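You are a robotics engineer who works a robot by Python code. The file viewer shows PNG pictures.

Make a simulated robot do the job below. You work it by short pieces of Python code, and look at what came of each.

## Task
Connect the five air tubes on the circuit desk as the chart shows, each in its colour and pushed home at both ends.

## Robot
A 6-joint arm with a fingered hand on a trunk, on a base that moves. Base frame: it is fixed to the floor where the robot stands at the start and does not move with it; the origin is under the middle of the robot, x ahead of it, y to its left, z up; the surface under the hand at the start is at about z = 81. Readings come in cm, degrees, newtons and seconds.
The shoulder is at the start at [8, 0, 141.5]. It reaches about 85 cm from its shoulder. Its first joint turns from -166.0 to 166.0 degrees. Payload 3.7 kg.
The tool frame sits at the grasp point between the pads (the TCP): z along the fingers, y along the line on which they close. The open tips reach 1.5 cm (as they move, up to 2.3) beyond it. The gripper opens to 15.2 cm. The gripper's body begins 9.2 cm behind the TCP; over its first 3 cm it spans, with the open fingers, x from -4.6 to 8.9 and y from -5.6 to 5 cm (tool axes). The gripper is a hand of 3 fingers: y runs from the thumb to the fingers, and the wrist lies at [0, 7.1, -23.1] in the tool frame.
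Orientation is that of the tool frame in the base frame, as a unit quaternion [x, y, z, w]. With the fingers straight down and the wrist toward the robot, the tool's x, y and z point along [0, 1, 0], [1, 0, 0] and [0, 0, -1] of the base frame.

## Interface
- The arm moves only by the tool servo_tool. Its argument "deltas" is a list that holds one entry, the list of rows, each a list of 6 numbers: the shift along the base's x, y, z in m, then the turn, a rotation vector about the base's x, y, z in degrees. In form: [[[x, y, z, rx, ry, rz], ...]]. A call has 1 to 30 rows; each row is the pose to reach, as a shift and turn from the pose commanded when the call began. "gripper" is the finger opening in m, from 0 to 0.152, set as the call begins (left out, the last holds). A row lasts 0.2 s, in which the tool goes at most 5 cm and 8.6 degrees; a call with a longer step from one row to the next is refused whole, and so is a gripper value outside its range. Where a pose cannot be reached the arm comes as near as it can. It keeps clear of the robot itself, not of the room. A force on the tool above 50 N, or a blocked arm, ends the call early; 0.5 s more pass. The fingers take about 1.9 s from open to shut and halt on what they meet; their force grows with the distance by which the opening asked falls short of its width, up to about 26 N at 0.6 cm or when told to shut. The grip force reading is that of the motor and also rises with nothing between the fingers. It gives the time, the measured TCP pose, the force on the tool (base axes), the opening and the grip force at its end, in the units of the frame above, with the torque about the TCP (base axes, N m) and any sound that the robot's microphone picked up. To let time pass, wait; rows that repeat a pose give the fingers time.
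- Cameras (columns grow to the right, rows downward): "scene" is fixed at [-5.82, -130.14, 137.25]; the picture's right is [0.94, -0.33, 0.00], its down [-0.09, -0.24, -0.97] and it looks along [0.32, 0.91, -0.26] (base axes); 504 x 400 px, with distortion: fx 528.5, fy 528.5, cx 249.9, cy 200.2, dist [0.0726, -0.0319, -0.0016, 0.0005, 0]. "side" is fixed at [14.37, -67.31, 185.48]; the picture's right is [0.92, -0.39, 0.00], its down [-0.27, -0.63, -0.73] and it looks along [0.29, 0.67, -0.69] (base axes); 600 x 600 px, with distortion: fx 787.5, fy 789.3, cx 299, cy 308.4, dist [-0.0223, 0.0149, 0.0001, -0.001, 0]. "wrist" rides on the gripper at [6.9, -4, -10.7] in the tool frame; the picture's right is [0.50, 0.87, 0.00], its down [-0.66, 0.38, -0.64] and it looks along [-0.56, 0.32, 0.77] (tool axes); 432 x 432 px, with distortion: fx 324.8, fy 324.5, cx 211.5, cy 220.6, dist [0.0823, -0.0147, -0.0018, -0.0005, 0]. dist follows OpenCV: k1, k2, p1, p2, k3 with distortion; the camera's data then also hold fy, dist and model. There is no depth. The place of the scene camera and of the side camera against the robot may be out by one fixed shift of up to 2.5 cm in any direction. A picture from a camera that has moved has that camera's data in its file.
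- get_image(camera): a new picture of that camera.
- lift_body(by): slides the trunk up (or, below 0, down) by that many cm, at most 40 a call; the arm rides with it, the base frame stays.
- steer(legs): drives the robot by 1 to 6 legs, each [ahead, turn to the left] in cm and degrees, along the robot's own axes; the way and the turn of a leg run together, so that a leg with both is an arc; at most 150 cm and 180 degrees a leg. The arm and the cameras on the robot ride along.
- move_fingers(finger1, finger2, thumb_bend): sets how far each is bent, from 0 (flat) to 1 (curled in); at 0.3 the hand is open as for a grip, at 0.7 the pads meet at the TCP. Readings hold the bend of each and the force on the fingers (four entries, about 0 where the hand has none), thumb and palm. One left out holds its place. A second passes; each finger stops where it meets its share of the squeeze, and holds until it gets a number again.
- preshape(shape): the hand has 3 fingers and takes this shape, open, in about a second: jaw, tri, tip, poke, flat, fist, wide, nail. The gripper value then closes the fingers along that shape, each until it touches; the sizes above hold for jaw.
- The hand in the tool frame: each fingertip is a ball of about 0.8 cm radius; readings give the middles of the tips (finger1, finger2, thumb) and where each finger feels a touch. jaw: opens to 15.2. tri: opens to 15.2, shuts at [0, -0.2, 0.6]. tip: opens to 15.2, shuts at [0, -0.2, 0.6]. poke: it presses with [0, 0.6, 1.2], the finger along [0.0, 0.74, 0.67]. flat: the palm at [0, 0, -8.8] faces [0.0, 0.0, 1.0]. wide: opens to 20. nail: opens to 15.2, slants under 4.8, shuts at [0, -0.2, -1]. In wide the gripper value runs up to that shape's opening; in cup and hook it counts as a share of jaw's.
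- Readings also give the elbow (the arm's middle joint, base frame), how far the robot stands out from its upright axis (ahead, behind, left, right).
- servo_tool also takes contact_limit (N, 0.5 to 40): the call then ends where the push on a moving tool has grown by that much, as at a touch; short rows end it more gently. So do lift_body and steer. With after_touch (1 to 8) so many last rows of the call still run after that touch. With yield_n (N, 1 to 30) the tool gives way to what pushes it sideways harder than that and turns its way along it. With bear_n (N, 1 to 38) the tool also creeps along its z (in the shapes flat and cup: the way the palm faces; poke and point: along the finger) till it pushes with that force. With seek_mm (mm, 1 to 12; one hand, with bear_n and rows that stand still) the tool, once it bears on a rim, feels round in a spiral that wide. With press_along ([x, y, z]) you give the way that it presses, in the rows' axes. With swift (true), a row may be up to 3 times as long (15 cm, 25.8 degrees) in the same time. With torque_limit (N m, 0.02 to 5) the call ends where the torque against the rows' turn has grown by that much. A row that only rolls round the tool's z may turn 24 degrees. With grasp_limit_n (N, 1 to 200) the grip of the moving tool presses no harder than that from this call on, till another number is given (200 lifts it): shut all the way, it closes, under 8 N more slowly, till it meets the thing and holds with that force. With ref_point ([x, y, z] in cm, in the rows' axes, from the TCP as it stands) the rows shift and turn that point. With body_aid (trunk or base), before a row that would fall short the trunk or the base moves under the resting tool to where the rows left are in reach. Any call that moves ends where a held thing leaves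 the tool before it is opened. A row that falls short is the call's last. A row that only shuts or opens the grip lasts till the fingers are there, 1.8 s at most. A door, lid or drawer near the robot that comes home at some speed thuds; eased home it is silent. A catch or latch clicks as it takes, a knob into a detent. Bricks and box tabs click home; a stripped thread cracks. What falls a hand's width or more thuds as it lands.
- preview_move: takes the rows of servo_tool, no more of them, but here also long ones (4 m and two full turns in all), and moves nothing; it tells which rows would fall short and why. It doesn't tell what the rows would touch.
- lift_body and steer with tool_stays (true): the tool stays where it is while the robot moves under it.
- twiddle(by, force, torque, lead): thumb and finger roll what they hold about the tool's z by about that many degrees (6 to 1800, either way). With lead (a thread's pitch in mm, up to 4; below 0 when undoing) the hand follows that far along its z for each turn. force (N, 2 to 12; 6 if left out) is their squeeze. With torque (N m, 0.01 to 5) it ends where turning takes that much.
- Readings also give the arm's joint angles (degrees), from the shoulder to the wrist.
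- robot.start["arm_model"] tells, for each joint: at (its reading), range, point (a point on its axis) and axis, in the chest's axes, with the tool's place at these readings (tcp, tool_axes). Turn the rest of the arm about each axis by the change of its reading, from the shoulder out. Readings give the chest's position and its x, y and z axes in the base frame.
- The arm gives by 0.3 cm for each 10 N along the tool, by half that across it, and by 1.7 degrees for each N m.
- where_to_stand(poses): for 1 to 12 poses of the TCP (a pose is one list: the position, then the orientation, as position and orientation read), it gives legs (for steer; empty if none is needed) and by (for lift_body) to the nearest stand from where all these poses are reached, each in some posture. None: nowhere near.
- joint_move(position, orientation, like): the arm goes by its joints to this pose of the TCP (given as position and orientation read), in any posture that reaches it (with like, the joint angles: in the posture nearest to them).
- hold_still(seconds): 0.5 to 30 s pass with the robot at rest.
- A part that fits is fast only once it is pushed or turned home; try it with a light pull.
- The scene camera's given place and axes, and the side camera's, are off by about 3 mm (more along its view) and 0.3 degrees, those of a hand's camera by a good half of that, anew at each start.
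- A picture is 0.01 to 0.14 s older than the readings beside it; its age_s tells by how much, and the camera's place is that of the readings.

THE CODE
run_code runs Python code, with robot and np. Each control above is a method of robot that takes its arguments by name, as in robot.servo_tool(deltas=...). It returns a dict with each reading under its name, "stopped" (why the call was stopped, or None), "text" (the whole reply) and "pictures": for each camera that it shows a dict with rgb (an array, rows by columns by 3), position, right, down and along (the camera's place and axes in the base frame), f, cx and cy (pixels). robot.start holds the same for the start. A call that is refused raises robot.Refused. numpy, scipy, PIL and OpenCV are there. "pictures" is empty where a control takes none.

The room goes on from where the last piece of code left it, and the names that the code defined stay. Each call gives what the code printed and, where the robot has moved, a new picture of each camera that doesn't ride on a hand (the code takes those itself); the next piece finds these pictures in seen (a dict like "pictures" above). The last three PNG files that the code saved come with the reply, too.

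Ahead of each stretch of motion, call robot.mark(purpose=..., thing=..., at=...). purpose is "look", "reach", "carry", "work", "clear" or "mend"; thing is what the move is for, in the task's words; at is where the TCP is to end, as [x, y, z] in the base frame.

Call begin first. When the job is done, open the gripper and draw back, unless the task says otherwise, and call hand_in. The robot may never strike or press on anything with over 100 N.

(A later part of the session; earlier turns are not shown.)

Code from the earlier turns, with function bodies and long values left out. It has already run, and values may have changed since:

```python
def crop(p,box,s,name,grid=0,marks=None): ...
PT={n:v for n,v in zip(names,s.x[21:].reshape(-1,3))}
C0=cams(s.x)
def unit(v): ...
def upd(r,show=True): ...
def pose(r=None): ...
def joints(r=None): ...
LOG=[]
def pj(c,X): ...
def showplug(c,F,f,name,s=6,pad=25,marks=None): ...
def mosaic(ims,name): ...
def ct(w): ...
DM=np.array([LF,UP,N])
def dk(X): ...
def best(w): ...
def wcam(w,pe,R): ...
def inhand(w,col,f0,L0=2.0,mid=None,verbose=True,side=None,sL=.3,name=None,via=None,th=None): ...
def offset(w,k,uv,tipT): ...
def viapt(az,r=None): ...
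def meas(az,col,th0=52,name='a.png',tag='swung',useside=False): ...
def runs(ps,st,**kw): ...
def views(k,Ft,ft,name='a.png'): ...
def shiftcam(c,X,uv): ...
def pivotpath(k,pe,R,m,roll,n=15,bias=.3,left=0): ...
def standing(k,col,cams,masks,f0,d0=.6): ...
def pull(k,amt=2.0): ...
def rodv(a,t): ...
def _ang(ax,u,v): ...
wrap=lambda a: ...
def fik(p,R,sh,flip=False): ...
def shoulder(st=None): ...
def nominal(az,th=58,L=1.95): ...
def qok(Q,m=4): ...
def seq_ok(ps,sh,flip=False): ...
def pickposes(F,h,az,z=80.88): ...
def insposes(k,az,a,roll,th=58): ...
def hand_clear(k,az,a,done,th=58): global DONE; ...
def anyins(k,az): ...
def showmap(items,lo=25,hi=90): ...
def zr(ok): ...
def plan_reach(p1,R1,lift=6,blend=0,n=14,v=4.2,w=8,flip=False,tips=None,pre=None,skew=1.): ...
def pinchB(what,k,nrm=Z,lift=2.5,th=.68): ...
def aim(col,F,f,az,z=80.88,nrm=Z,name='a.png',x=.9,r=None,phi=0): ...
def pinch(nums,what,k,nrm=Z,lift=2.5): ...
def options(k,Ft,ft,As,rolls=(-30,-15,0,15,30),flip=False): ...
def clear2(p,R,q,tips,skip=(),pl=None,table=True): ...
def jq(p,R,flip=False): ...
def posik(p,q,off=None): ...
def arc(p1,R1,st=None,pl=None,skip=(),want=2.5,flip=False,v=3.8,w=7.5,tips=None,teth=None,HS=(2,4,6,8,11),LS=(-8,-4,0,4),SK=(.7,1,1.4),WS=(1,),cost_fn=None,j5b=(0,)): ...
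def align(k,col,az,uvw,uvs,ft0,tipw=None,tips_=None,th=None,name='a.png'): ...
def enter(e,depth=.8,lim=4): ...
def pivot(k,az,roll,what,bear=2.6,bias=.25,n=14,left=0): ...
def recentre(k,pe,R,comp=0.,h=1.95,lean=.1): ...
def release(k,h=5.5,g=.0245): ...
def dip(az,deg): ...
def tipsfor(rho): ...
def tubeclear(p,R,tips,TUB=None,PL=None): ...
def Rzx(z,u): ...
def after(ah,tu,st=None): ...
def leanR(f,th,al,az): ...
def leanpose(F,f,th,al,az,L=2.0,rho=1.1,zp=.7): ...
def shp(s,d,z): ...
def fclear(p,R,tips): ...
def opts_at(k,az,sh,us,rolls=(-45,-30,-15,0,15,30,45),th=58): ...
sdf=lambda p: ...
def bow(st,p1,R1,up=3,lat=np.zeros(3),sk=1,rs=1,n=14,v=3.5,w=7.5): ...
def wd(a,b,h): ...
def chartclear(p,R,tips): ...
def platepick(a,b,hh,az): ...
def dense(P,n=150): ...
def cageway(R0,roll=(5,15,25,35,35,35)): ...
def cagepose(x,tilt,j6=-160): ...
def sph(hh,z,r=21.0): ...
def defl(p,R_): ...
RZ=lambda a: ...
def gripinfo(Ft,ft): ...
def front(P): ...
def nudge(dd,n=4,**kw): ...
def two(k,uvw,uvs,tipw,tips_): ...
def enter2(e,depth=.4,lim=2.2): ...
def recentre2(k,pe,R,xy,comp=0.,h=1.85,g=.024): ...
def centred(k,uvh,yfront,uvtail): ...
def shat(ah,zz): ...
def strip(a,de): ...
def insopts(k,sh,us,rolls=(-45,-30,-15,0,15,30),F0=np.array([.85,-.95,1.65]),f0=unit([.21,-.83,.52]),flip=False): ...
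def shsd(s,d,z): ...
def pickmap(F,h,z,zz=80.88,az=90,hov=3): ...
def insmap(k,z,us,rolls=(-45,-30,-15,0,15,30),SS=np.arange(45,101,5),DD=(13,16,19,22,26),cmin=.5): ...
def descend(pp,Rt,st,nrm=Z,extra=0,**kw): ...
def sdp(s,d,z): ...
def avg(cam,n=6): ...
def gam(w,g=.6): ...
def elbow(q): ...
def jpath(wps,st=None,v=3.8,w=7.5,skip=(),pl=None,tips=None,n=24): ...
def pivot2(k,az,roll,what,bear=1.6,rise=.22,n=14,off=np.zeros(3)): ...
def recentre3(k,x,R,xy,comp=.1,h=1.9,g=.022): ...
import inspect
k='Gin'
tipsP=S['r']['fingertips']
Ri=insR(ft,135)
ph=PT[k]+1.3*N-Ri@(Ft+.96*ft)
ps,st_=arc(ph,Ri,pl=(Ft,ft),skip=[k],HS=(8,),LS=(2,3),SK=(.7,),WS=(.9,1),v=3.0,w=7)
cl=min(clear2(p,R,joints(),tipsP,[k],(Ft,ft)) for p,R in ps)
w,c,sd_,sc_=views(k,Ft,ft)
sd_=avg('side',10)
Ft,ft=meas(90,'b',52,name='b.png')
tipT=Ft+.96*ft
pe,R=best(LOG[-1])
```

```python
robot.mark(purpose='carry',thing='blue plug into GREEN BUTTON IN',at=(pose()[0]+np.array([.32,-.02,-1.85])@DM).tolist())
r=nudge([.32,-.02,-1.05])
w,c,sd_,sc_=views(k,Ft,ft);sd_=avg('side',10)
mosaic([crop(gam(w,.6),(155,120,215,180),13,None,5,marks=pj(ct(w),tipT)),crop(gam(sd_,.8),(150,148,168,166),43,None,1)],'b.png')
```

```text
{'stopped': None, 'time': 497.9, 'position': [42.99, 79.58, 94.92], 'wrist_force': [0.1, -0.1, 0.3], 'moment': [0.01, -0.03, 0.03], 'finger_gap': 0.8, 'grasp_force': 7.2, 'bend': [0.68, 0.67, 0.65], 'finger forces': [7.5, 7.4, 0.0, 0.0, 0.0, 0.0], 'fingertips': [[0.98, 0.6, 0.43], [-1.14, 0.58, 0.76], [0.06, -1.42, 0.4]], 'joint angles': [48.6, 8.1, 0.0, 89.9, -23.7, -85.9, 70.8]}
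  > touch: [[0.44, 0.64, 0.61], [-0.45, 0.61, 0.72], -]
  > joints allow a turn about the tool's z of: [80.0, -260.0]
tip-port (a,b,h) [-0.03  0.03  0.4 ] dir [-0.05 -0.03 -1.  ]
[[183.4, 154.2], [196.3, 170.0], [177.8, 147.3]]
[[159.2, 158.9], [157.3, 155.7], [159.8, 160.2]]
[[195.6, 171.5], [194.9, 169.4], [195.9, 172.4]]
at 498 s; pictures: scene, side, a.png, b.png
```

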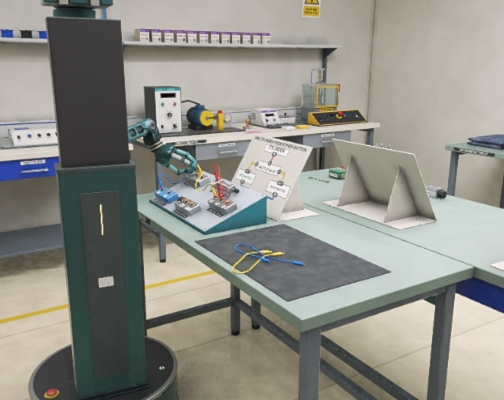

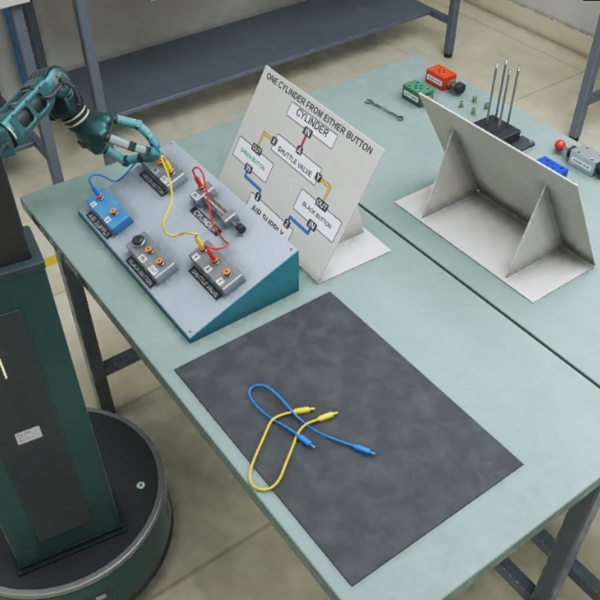

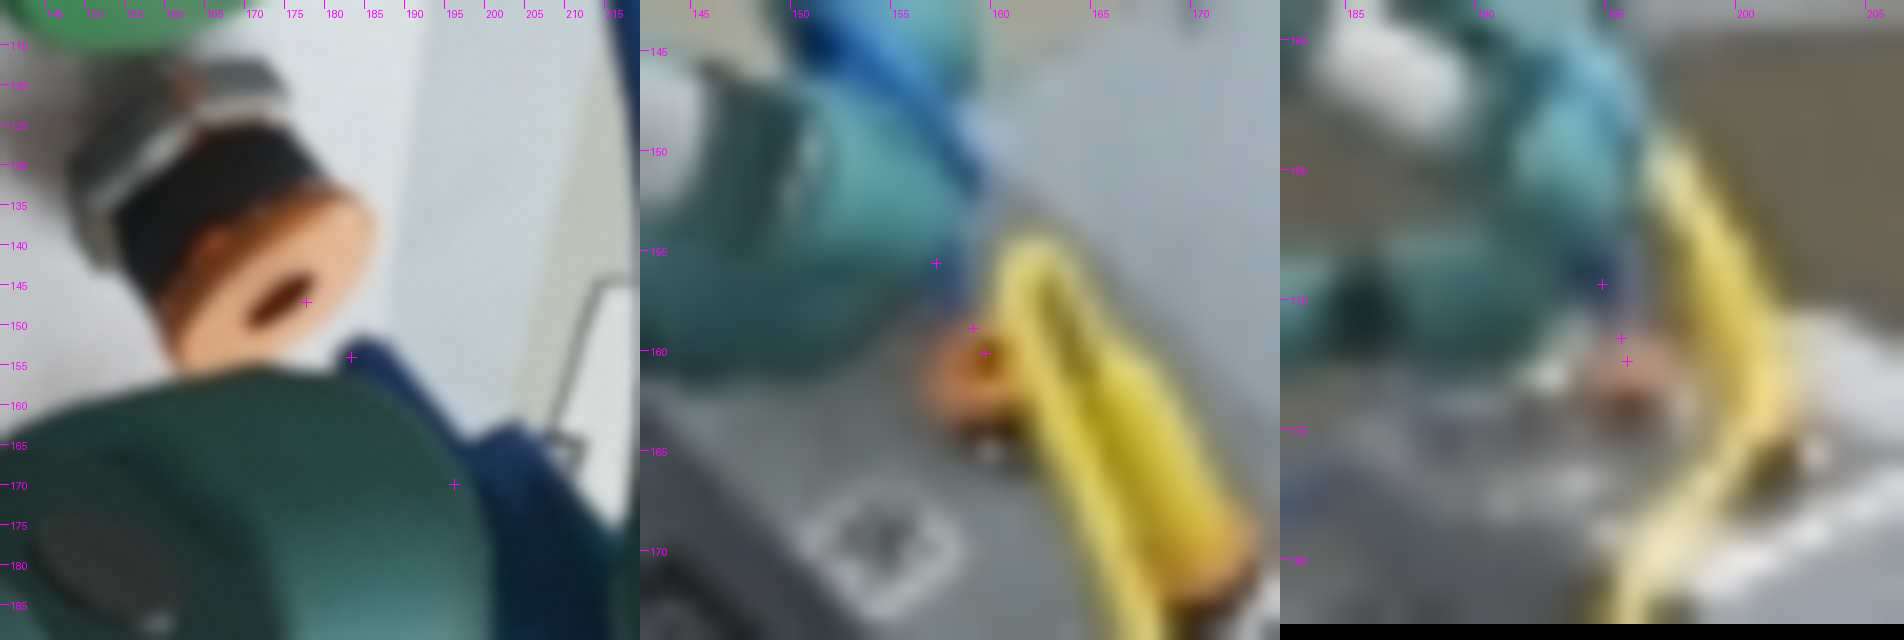

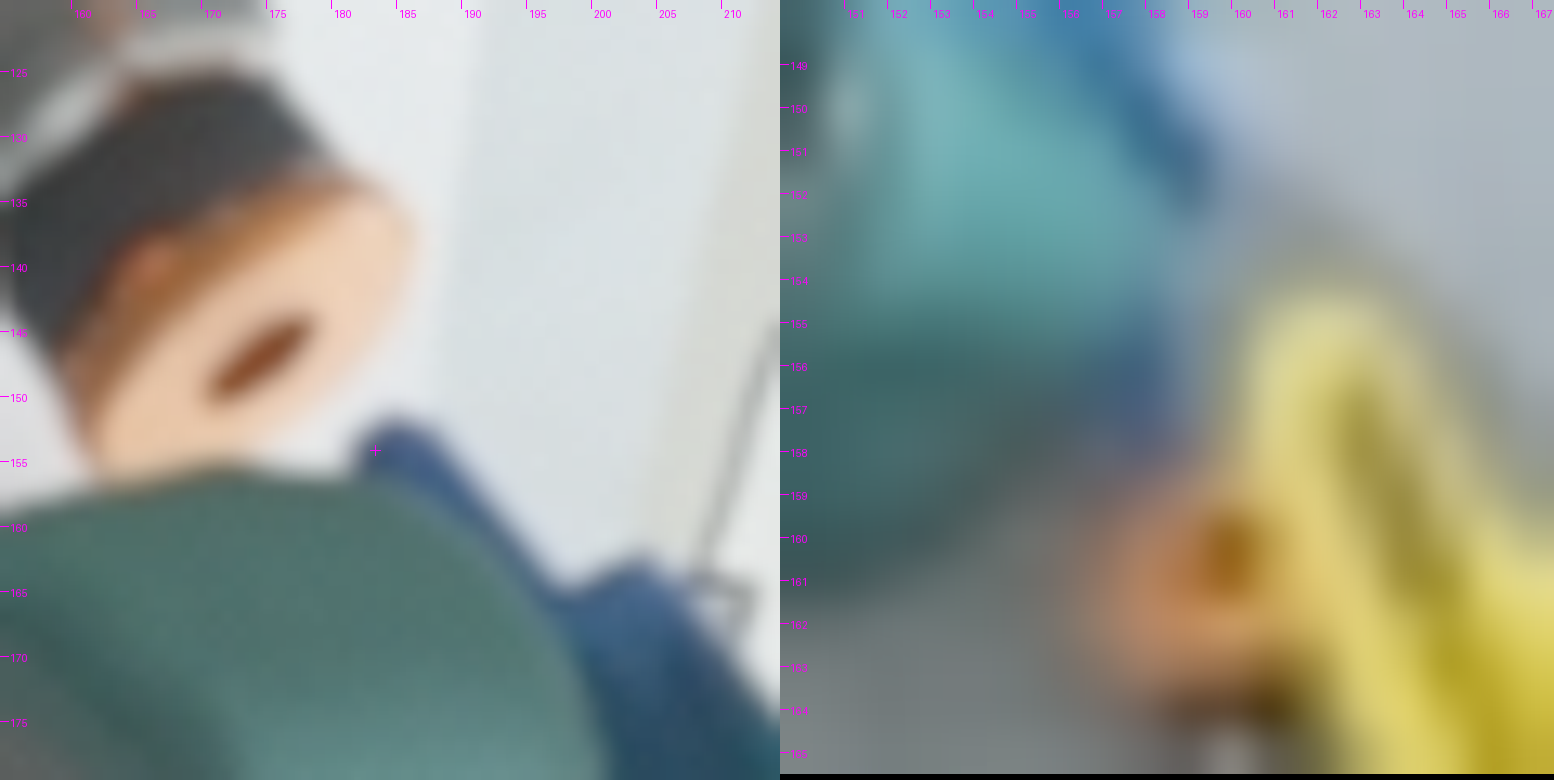

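```python
for ts in ((158.5,158.4),(159,158.8)):
    e,e0=two(k,(174.5,147.2),(159.8,160.2),(183.0,153.2),ts)
g=sd_['rgb'].astype(float)
np.set_printoptions(linewidth=200)
print((g[153:164,154:163]@[.3,.59,.11]).round().astype(int))
print((g[153:164,154:163,2]-g[153:164,154:163,0]).round().astype(int))
pe,R=best(LOG[-1]);cw=wcam(LOG[-1],pe,R);v=unit(PT[k]-cw['position']);print(v@DM.T, unit(PT[k]-sd_['position'])@DM.T)
```

```text
tip-port [-0.03  0.15  0.48] (readings only [-0.03  0.03  0.4 ] )
two-view [0.18 0.07 0.51] [-0.35  0.07  0.42 -0.76]
tip-port [-0.03  0.15  0.48] (readings only [-0.03  0.03  0.4 ] )
two-view [0.05 0.12 0.46] [-0.42  0.09  0.51 -0.92]
[[121 123 125 126 120 119 130 131 133]
 [107 109 112 115 111 125 132 137 145]
 [ 87  92  95  95  91 113 127 167 192]
 [ 73  77  78  74  75 106 132 191 194]
 [ 71  69  68  70  74 102 133 192 177]
 [ 71  67  71  79  79 100 139 189 176]
 [ 67  74  80  82  97 117 141 177 188]
 [ 76  88  91  95 113 112  92 145 191]
 [ 88  88  93 105 121 111  97 147 185]
 [ 94  94  97 110 125 130 142 145 167]
 [100  98  94 100 110 105 100  90 123]]
[[  68   69   70   69   66   54   34   14    4]
 [  60   62   63   65   63   47   19   -9  -23]
 [  49   51   54   61   61   41    1  -41  -62]
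 [  39   39   43   52   57   35  -15  -67  -91]
 [  31   27   30   41   46   24  -31  -82 -102]
 [  24   17   15   20   19   -5  -54  -95 -104]
 [  18    9    3   -8  -24  -51  -85 -109 -108]
 [  12    4  -10  -34  -63  -90 -110 -120 -115]
 [   9    1  -16  -48  -85 -108 -120 -125 -122]
 [   8    2  -15  -47  -81 -104 -112 -116 -119]
 [   8    5   -8  -31  -58  -75  -81  -87 -100]]
[-0.87  0.3  -0.38] [ 0.77  0.15 -0.62]
at 498 s; pictures: none, as the robot has not moved
```

```python
g0=C0['side']['rgb'].astype(float)
print((g0[153:165,154:165]@[.3,.59,.11]).round().astype(int))
sd_=avg('side',24);g=sd_['rgb'].astype(float)
print((g[150:165,154:165]@[.3,.59,.11]).round().astype(int))
s2=shiftcam(sd_,PT[k],(159.8,160.2));e0,x,R=offset(LOG[-1],k,(174.5,147.2),tipT)
Fw=x+R@Ft;fw=R@ft
sp=showplug(s2,Fw,fw,None,45,5);sp.save('a.png')
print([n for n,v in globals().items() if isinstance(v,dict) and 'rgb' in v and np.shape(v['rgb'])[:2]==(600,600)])
```

```text
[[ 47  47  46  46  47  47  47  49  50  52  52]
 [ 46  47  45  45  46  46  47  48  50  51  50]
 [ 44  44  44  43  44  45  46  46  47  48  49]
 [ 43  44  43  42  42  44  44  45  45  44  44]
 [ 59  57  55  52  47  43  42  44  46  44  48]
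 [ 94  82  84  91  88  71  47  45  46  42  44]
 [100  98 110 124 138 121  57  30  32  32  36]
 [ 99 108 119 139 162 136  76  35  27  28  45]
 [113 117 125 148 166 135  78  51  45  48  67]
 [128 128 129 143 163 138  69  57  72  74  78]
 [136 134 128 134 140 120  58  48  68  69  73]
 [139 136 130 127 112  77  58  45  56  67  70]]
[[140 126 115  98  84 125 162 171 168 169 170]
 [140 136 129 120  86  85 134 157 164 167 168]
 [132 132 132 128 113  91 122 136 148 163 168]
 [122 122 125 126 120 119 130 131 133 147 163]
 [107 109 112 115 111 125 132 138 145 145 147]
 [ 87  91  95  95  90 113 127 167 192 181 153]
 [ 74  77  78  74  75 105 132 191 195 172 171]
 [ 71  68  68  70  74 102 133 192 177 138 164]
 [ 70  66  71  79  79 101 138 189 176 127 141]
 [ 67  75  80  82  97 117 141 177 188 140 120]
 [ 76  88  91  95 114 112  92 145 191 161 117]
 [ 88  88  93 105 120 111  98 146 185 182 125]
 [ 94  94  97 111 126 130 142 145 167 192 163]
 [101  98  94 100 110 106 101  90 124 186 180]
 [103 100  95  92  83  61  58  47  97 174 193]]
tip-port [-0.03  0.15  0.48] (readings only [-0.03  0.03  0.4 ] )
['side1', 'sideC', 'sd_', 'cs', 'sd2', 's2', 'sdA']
at 498 s; pictures: a.png
```

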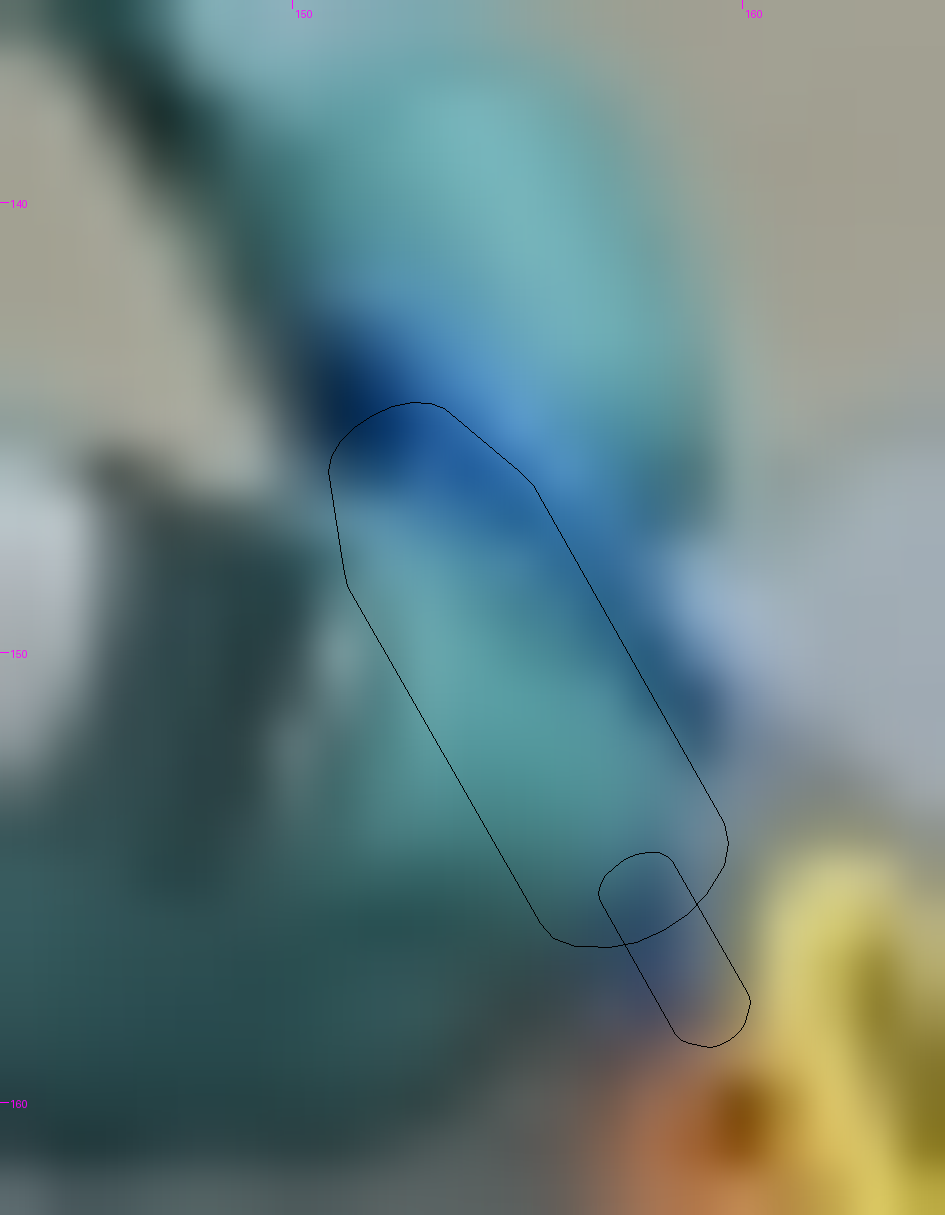

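```python
dd=np.array([-.05,-.10,-.66])
L=[(.7,.12),(1,.35),(1,.65),(1,.9),(1,1),(1,1),(1,1)]
r=upd(robot.servo_tool(deltas=[[[*((np.array([dd[0]*a,dd[1]*a,dd[2]*b])@DM)/100).tolist(),0,0,0] for a,b in L]]))
print(np.array(r['mean force'])@DM.T if 'mean force' in r else None)
w,c,sd_,sc_=views(k,Ft,ft)
mosaic([crop(gam(w,.6),(155,130,245,230),9,None,5,marks=pj(ct(w),tipT))],'b.png')
```

```text
{'stopped': None, 'time': 499.4, 'position': [43.02, 79.6, 94.15], 'wrist_force': [-1.3, 0.2, 2.8], 'moment': [-0.02, 0.02, -0.01], 'finger_gap': 0.78, 'grasp_force': 7.8, 'bend': [0.69, 0.67, 0.65], 'finger forces': [7.2, 7.3, 0.0, 0.0, 0.1, 0.0], 'fingertips': [[0.98, 0.6, 0.43], [-1.14, 0.58, 0.76], [0.06, -1.42, 0.4]], 'joint angles': [48.9, 8.3, 0.0, 87.9, -23.8, -84.1, 71.3]}
  > mean force: [-1.06, -0.34, 3.08]
  > touch: [[0.35, 0.55, 0.6], [-0.48, 0.59, 0.79], -]
  > joints allow a turn about the tool's z of: [80.0, -260.0]
[-0.09  0.01  3.27]
tip-port (a,b,h) [-0.05 -0.1  -0.22] dir [-0.05 -0.03 -1.  ]
[[183.4, 154.2], [196.3, 170.0], [188.2, 156.3]]
[[159.9, 161.3], [158.1, 158.1], [159.8, 160.2]]
[[195.9, 173.0], [195.1, 170.9], [195.9, 172.4]]
at 499 s; pictures: scene, side, a.png, b.png
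```

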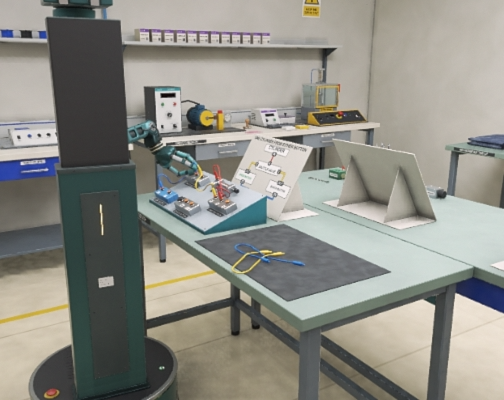

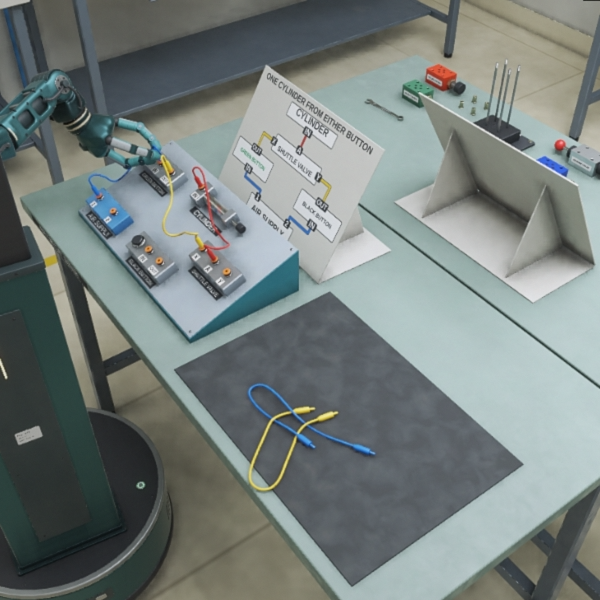

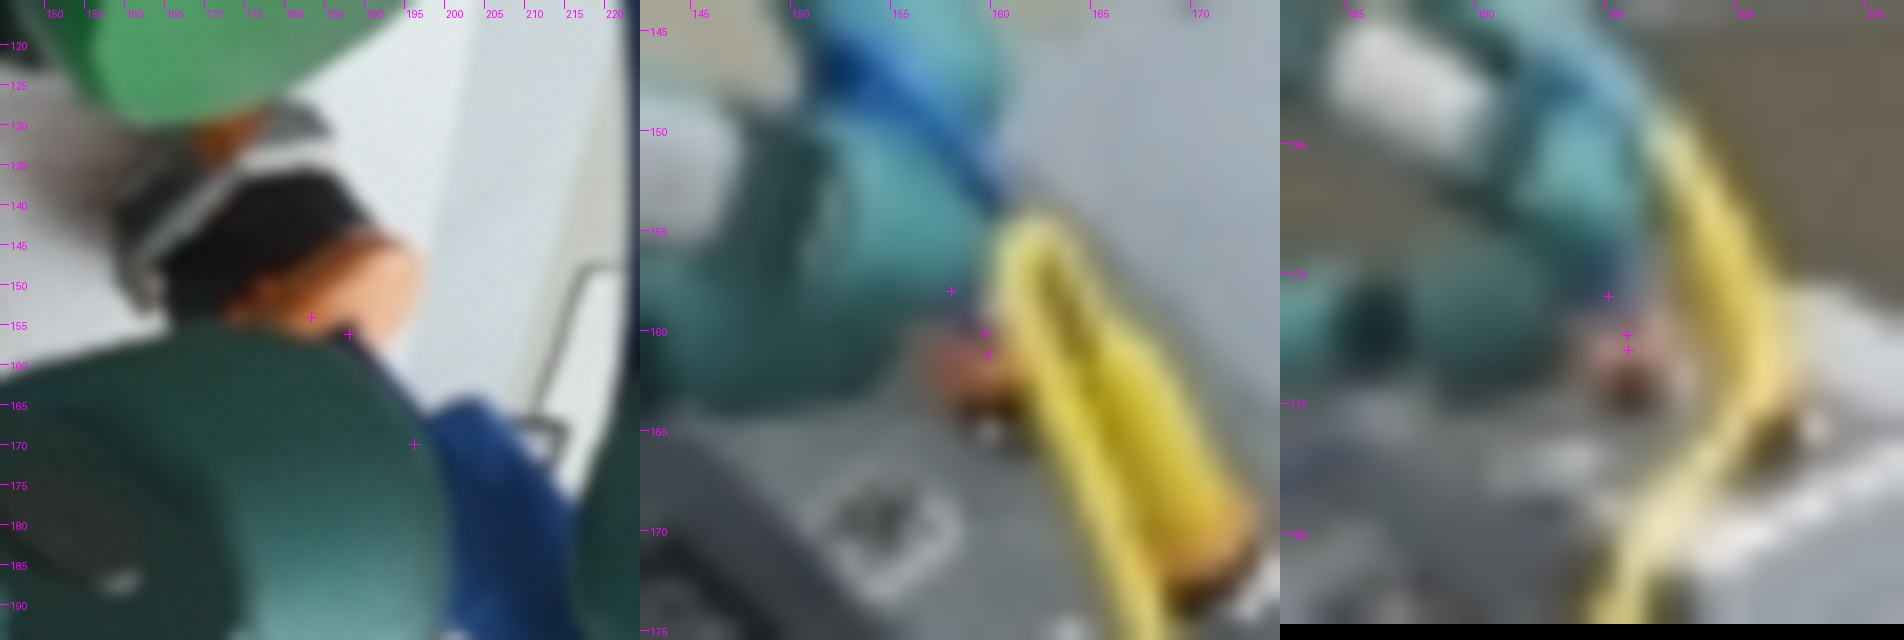

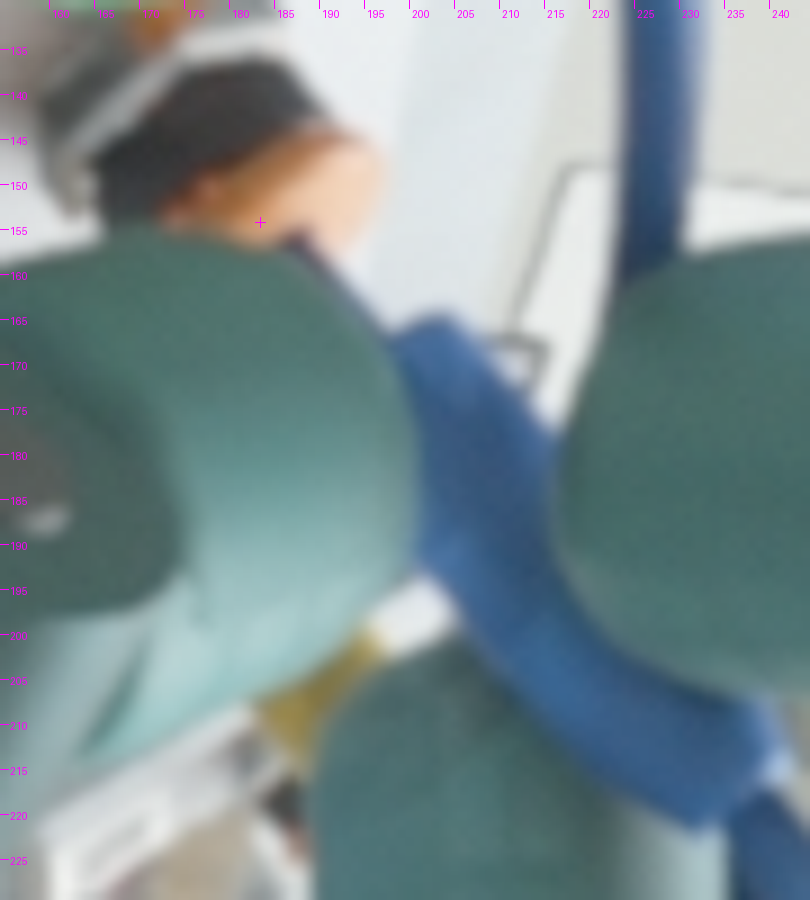

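```python
def step(h,lat=(0,0)):
    r=upd(robot.servo_tool(deltas=[[[*((np.array([lat[0]*t,lat[1]*t,h*t])@DM)/100).tolist(),0,0,0] for t in (.35,.75,1,1,1)]]))
    f=np.array(r['mean force'])@DM.T;print('force',f);return f
f=step(-.17)
w,c,sd_,sc_=views(k,Ft,ft)
mosaic([crop(gam(w,.6),(155,130,245,230),9,None,5,marks=pj(ct(w),tipT))],'b.png')
```

```text
{'stopped': None, 'time': 500.5, 'position': [42.98, 79.76, 94.02], 'wrist_force': [-1.4, -0.3, 3.7], 'moment': [-0.02, -0.04, -0.02], 'finger_gap': 0.79, 'grasp_force': 6.9, 'bend': [0.69, 0.67, 0.65], 'finger forces': [6.9, 7.2, 0.1, 0.1, 0.0, 0.1], 'fingertips': [[0.98, 0.6, 0.43], [-1.14, 0.58, 0.76], [0.06, -1.42, 0.4]], 'joint angles': [48.8, 8.3, 0.0, 87.7, -23.9, -83.9, 71.6]}
  > mean force: [-1.21, -0.47, 4.08]
  > touch: [[0.39, 0.61, 0.52], [-0.63, 0.6, 0.68], -]
  > joints allow a turn about the tool's z of: [80.0, -270.0]
force [-0.19  0.19  4.27]
tip-port (a,b,h) [ 0.05 -0.21 -0.33] dir [-0.05 -0.02 -1.  ]
[[183.4, 154.2], [196.3, 170.0], [191.4, 158.2]]
[[159.5, 161.7], [157.7, 158.5], [159.8, 160.2]]
[[195.7, 173.3], [194.9, 171.2], [195.9, 172.4]]
at 501 s; pictures: scene, side, a.png, b.png
```

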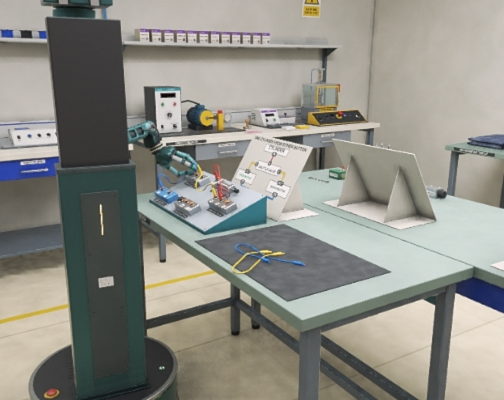

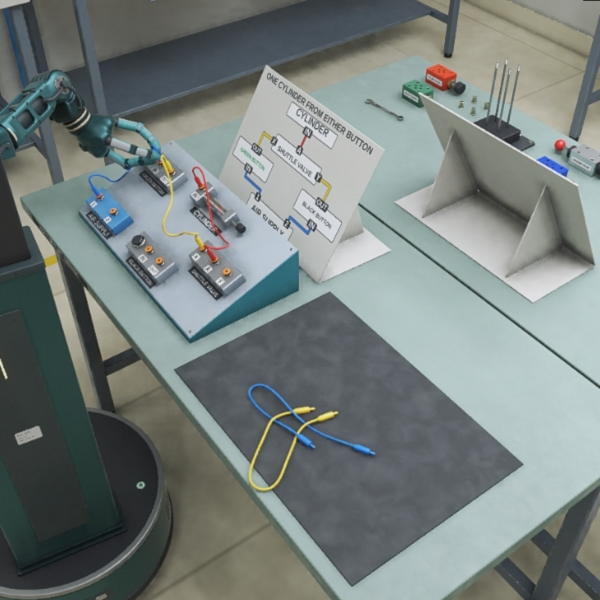

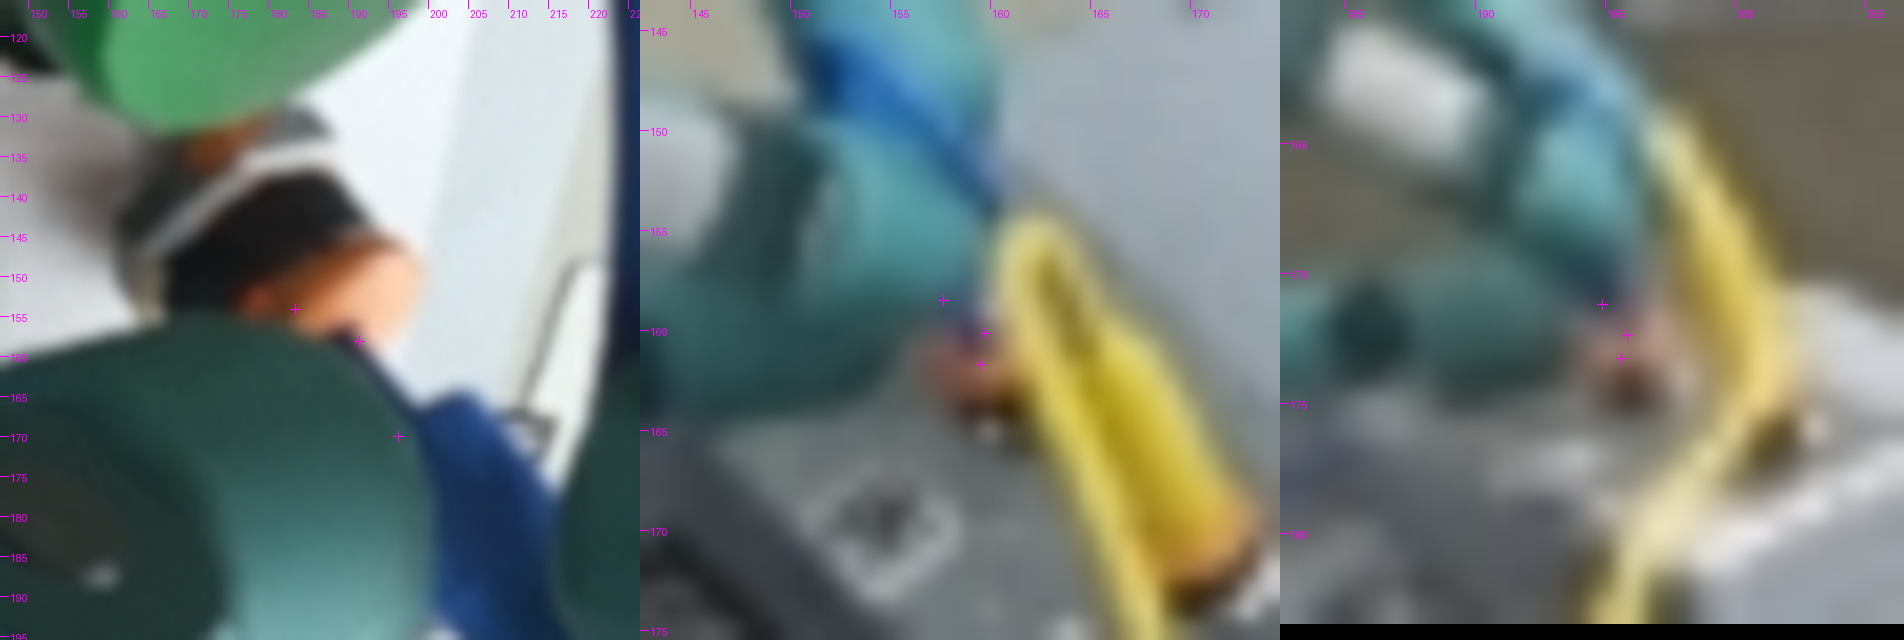

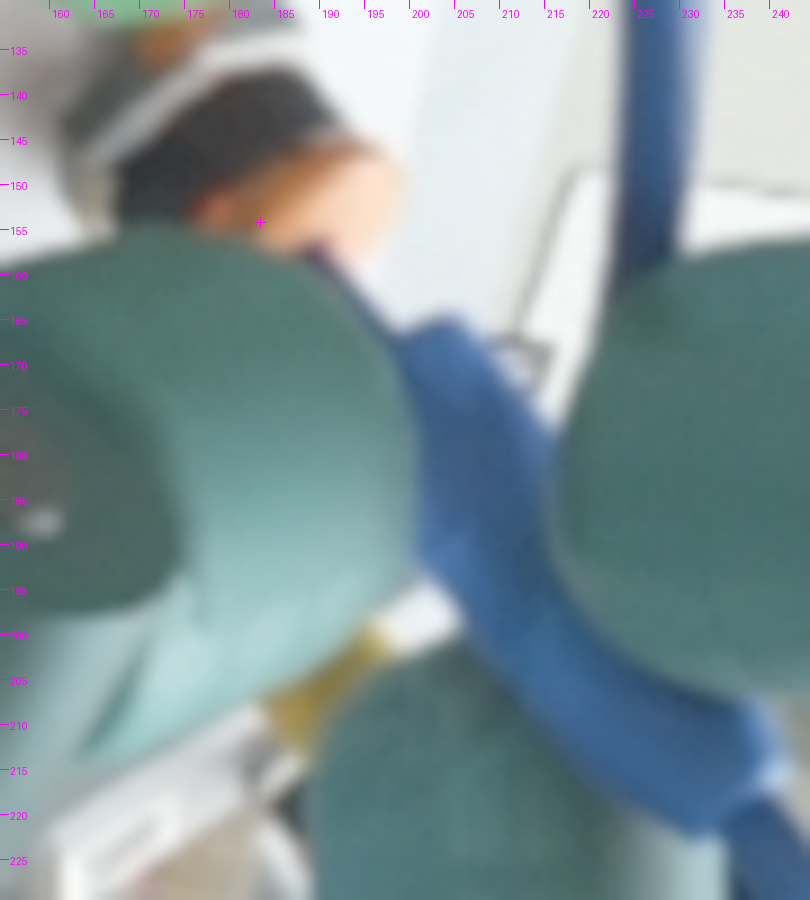

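```python
f=step(-.2)
w,c,sd_,sc_=views(k,Ft,ft)
mosaic([crop(gam(w,.6),(155,130,245,230),9,None,5,marks=pj(ct(w),tipT))],'b.png')
```

```text
{'stopped': None, 'time': 501.6, 'position': [43.0, 79.81, 93.91], 'wrist_force': [-1.5, -0.2, 6.5], 'moment': [0.0, -0.06, -0.01], 'finger_gap': 0.73, 'grasp_force': 6.7, 'bend': [0.69, 0.67, 0.65], 'finger forces': [6.7, 7.2, 0.1, 0.1, 0.1, 0.1], 'fingertips': [[0.98, 0.6, 0.43], [-1.13, 0.69, 0.76], [0.06, -1.42, 0.4]], 'joint angles': [48.8, 8.6, 0.0, 86.9, -24.0, -83.4, 71.8]}
  > mean force: [-1.29, -0.43, 6.13]
  > touch: [[0.41, 0.6, 0.6], [-0.62, 0.57, 0.61], -]
  > joints allow a turn about the tool's z of: [80.0, -260.0]
force [-0.13  0.82  6.22]
tip-port (a,b,h) [ 0.14 -0.18 -0.52] dir [-0.05 -0.02 -1.  ]
[[183.4, 154.2], [196.3, 170.0], [193.2, 162.6]]
[[159.8, 162.1], [158.0, 158.9], [159.8, 160.2]]
[[195.8, 173.6], [195.0, 171.6], [195.9, 172.4]]
at 502 s; pictures: scene, side, a.png, b.png
```

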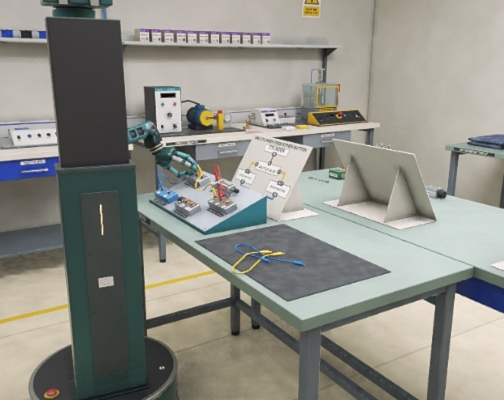

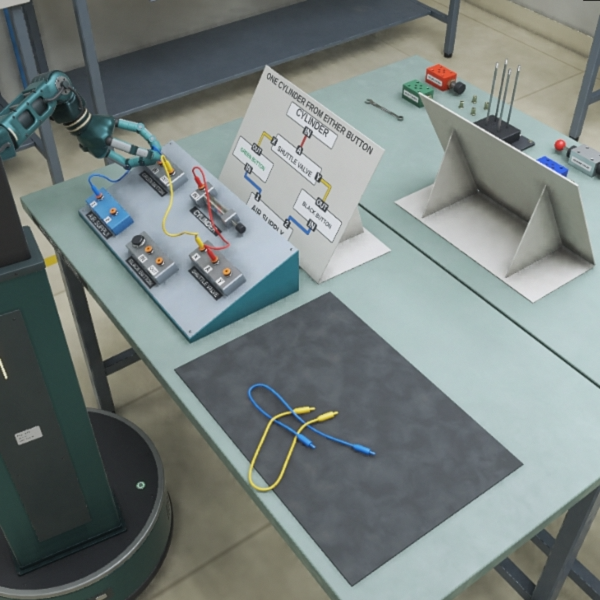

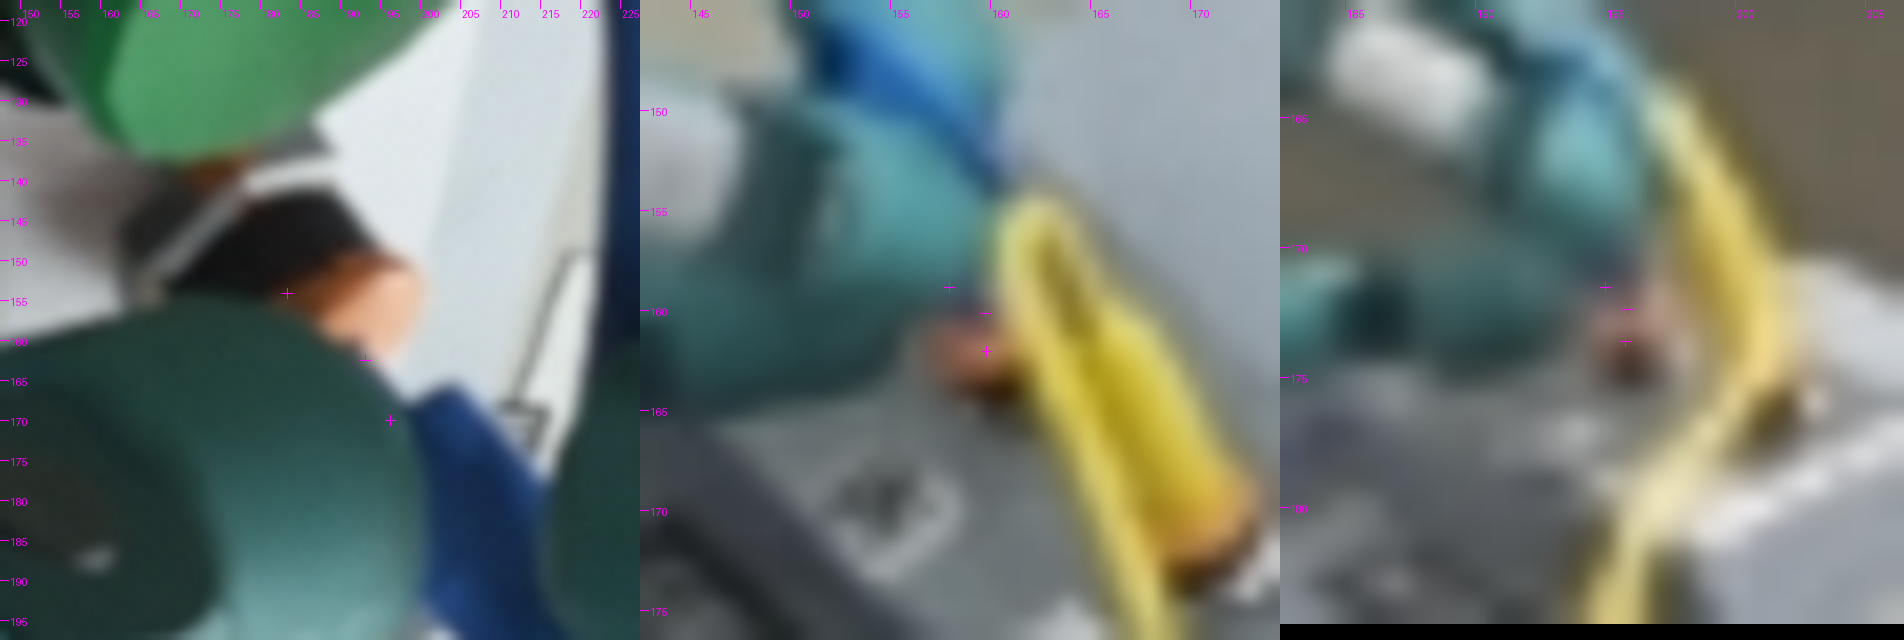

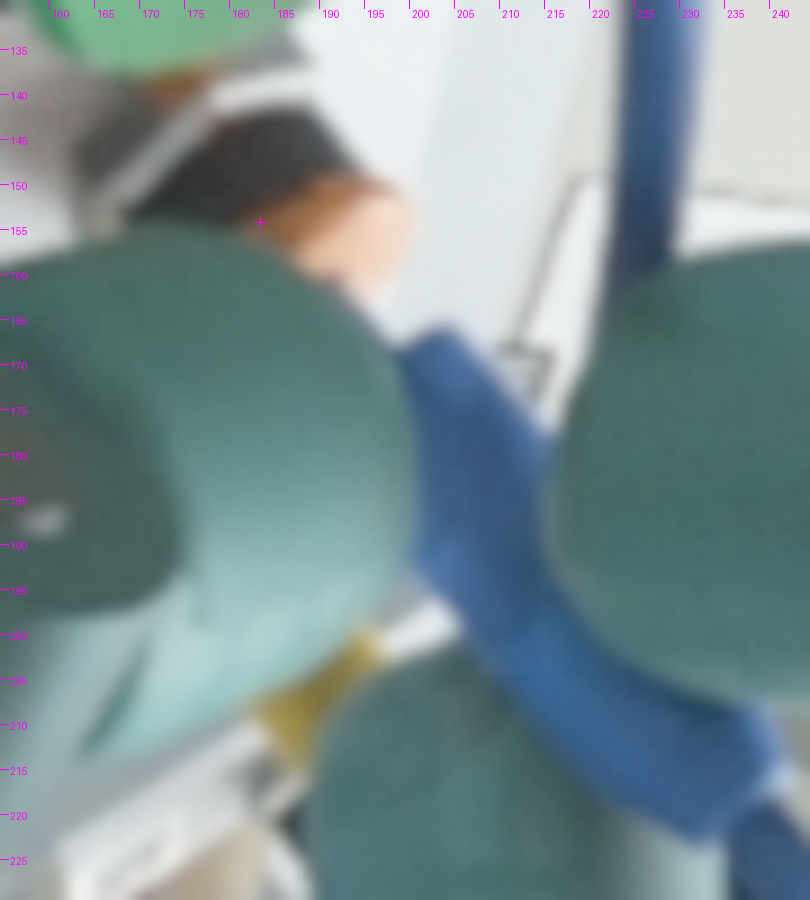

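```python
w,c,pe,R=pivot2(k,90,-34,'blue plug in GREEN BUTTON IN: turn the hand upright',bear=2.0,rise=.15)
```

```text
pinch-port [ 0.27 -0.1   2.33] [-0.09  0.61  0.6 ]
rows 15 worst 0.0 maxstep 5.0 min [  48.    8.   87.  -24. -103.   70.] max [ 79.  17.  94.  37. -83.  74.] end [  79.   17.   92.   37. -102.   74.]
[(np.float64(0.8879177942476275), 'gbtn'), (np.float64(0.8934951602201309), 'gbtn')]
{'stopped': None, 'time': 505.1, 'position': [43.34, 79.63, 94.58], 'wrist_force': [-1.0, -2.1, 2.5], 'moment': [-0.06, -0.01, 0.0], 'finger_gap': 0.71, 'grasp_force': 7.2, 'bend': [0.69, 0.66, 0.65], 'finger forces': [5.6, 8.3, 0.1, 0.0, 0.1, 0.1], 'fingertips': [[0.9, 0.56, 0.47], [-1.17, 0.73, 0.9], [0.06, -1.42, 0.4]], 'joint angles': [79.1, 17.1, 0.0, 91.6, 37.4, -101.8, 73.4]}
  > touch: [[0.31, 0.58, 0.51], [-0.66, 0.58, 0.9], -]
  > joints allow a turn about the tool's z of: [90.0, -20.0]
force [-1.82 -0.5   2.84]
centre-port [ 0.7  -0.23  2.19] z [-0.  0. -1.]
port axis in tool [-0.06  0.74  2.81]
at 505 s; pictures: scene, side, a.png
```

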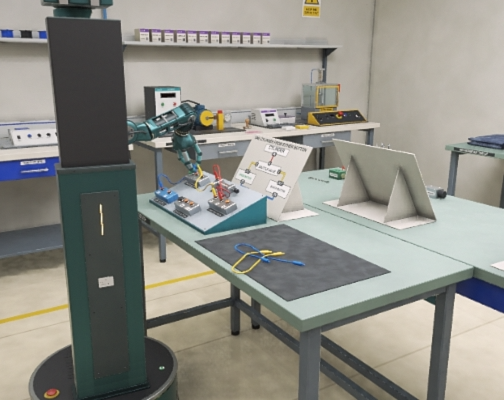

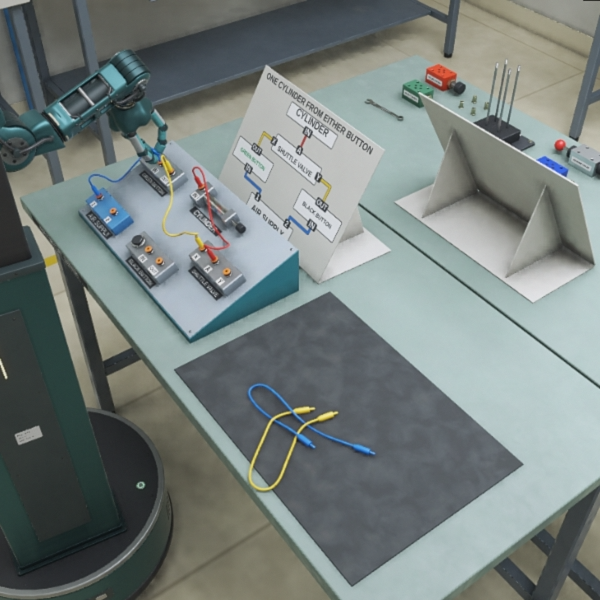

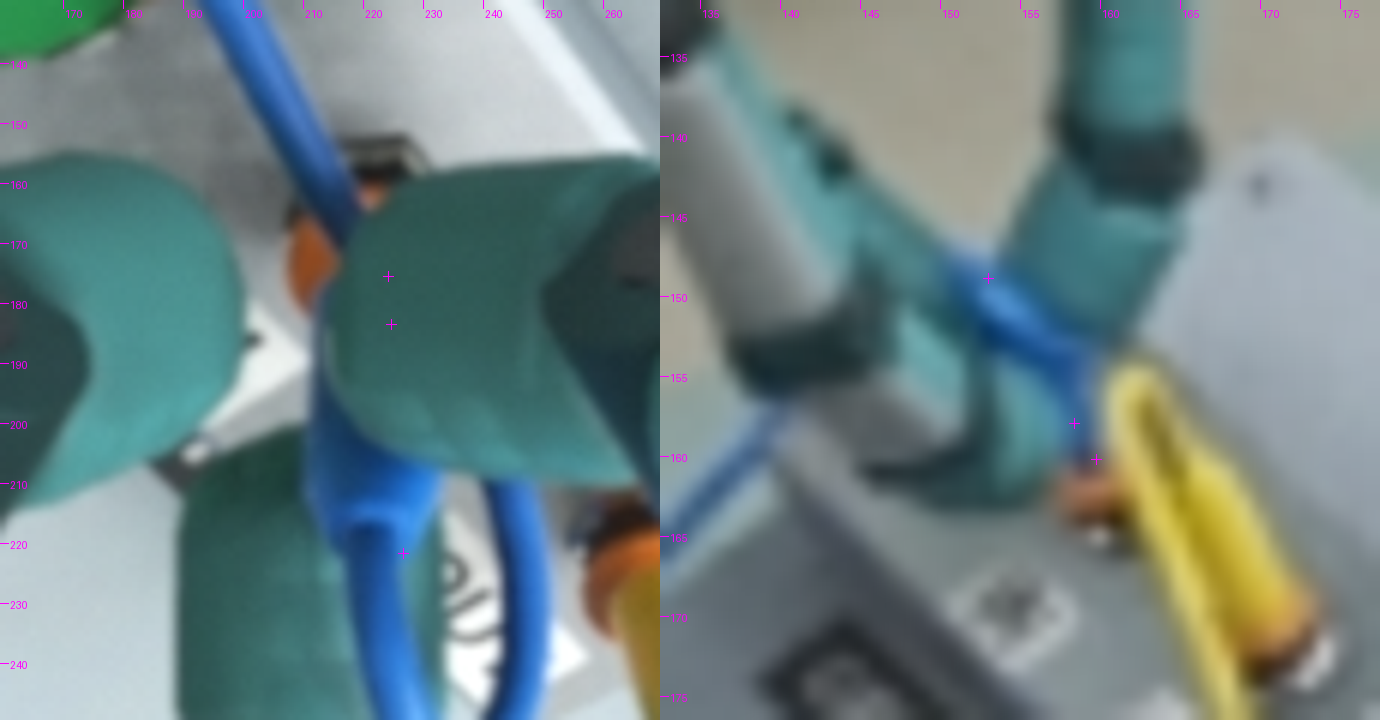

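```python
sd_=avg('side',8)
crop(gam(w,.75),(0,0,432,432),2.3,'a.png',50)
mosaic([crop(gam(w,.7),(180,135,280,290),6,None,10),crop(sd_,(80,120,190,220),9,None,10)],'b.png')
print(R.T@DM.T)
```

```text
[[ 0.38  0.93  0.  ]
 [-0.93  0.38  0.  ]
 [-0.    0.   -1.  ]]
at 505 s; pictures: a.png, b.png
```

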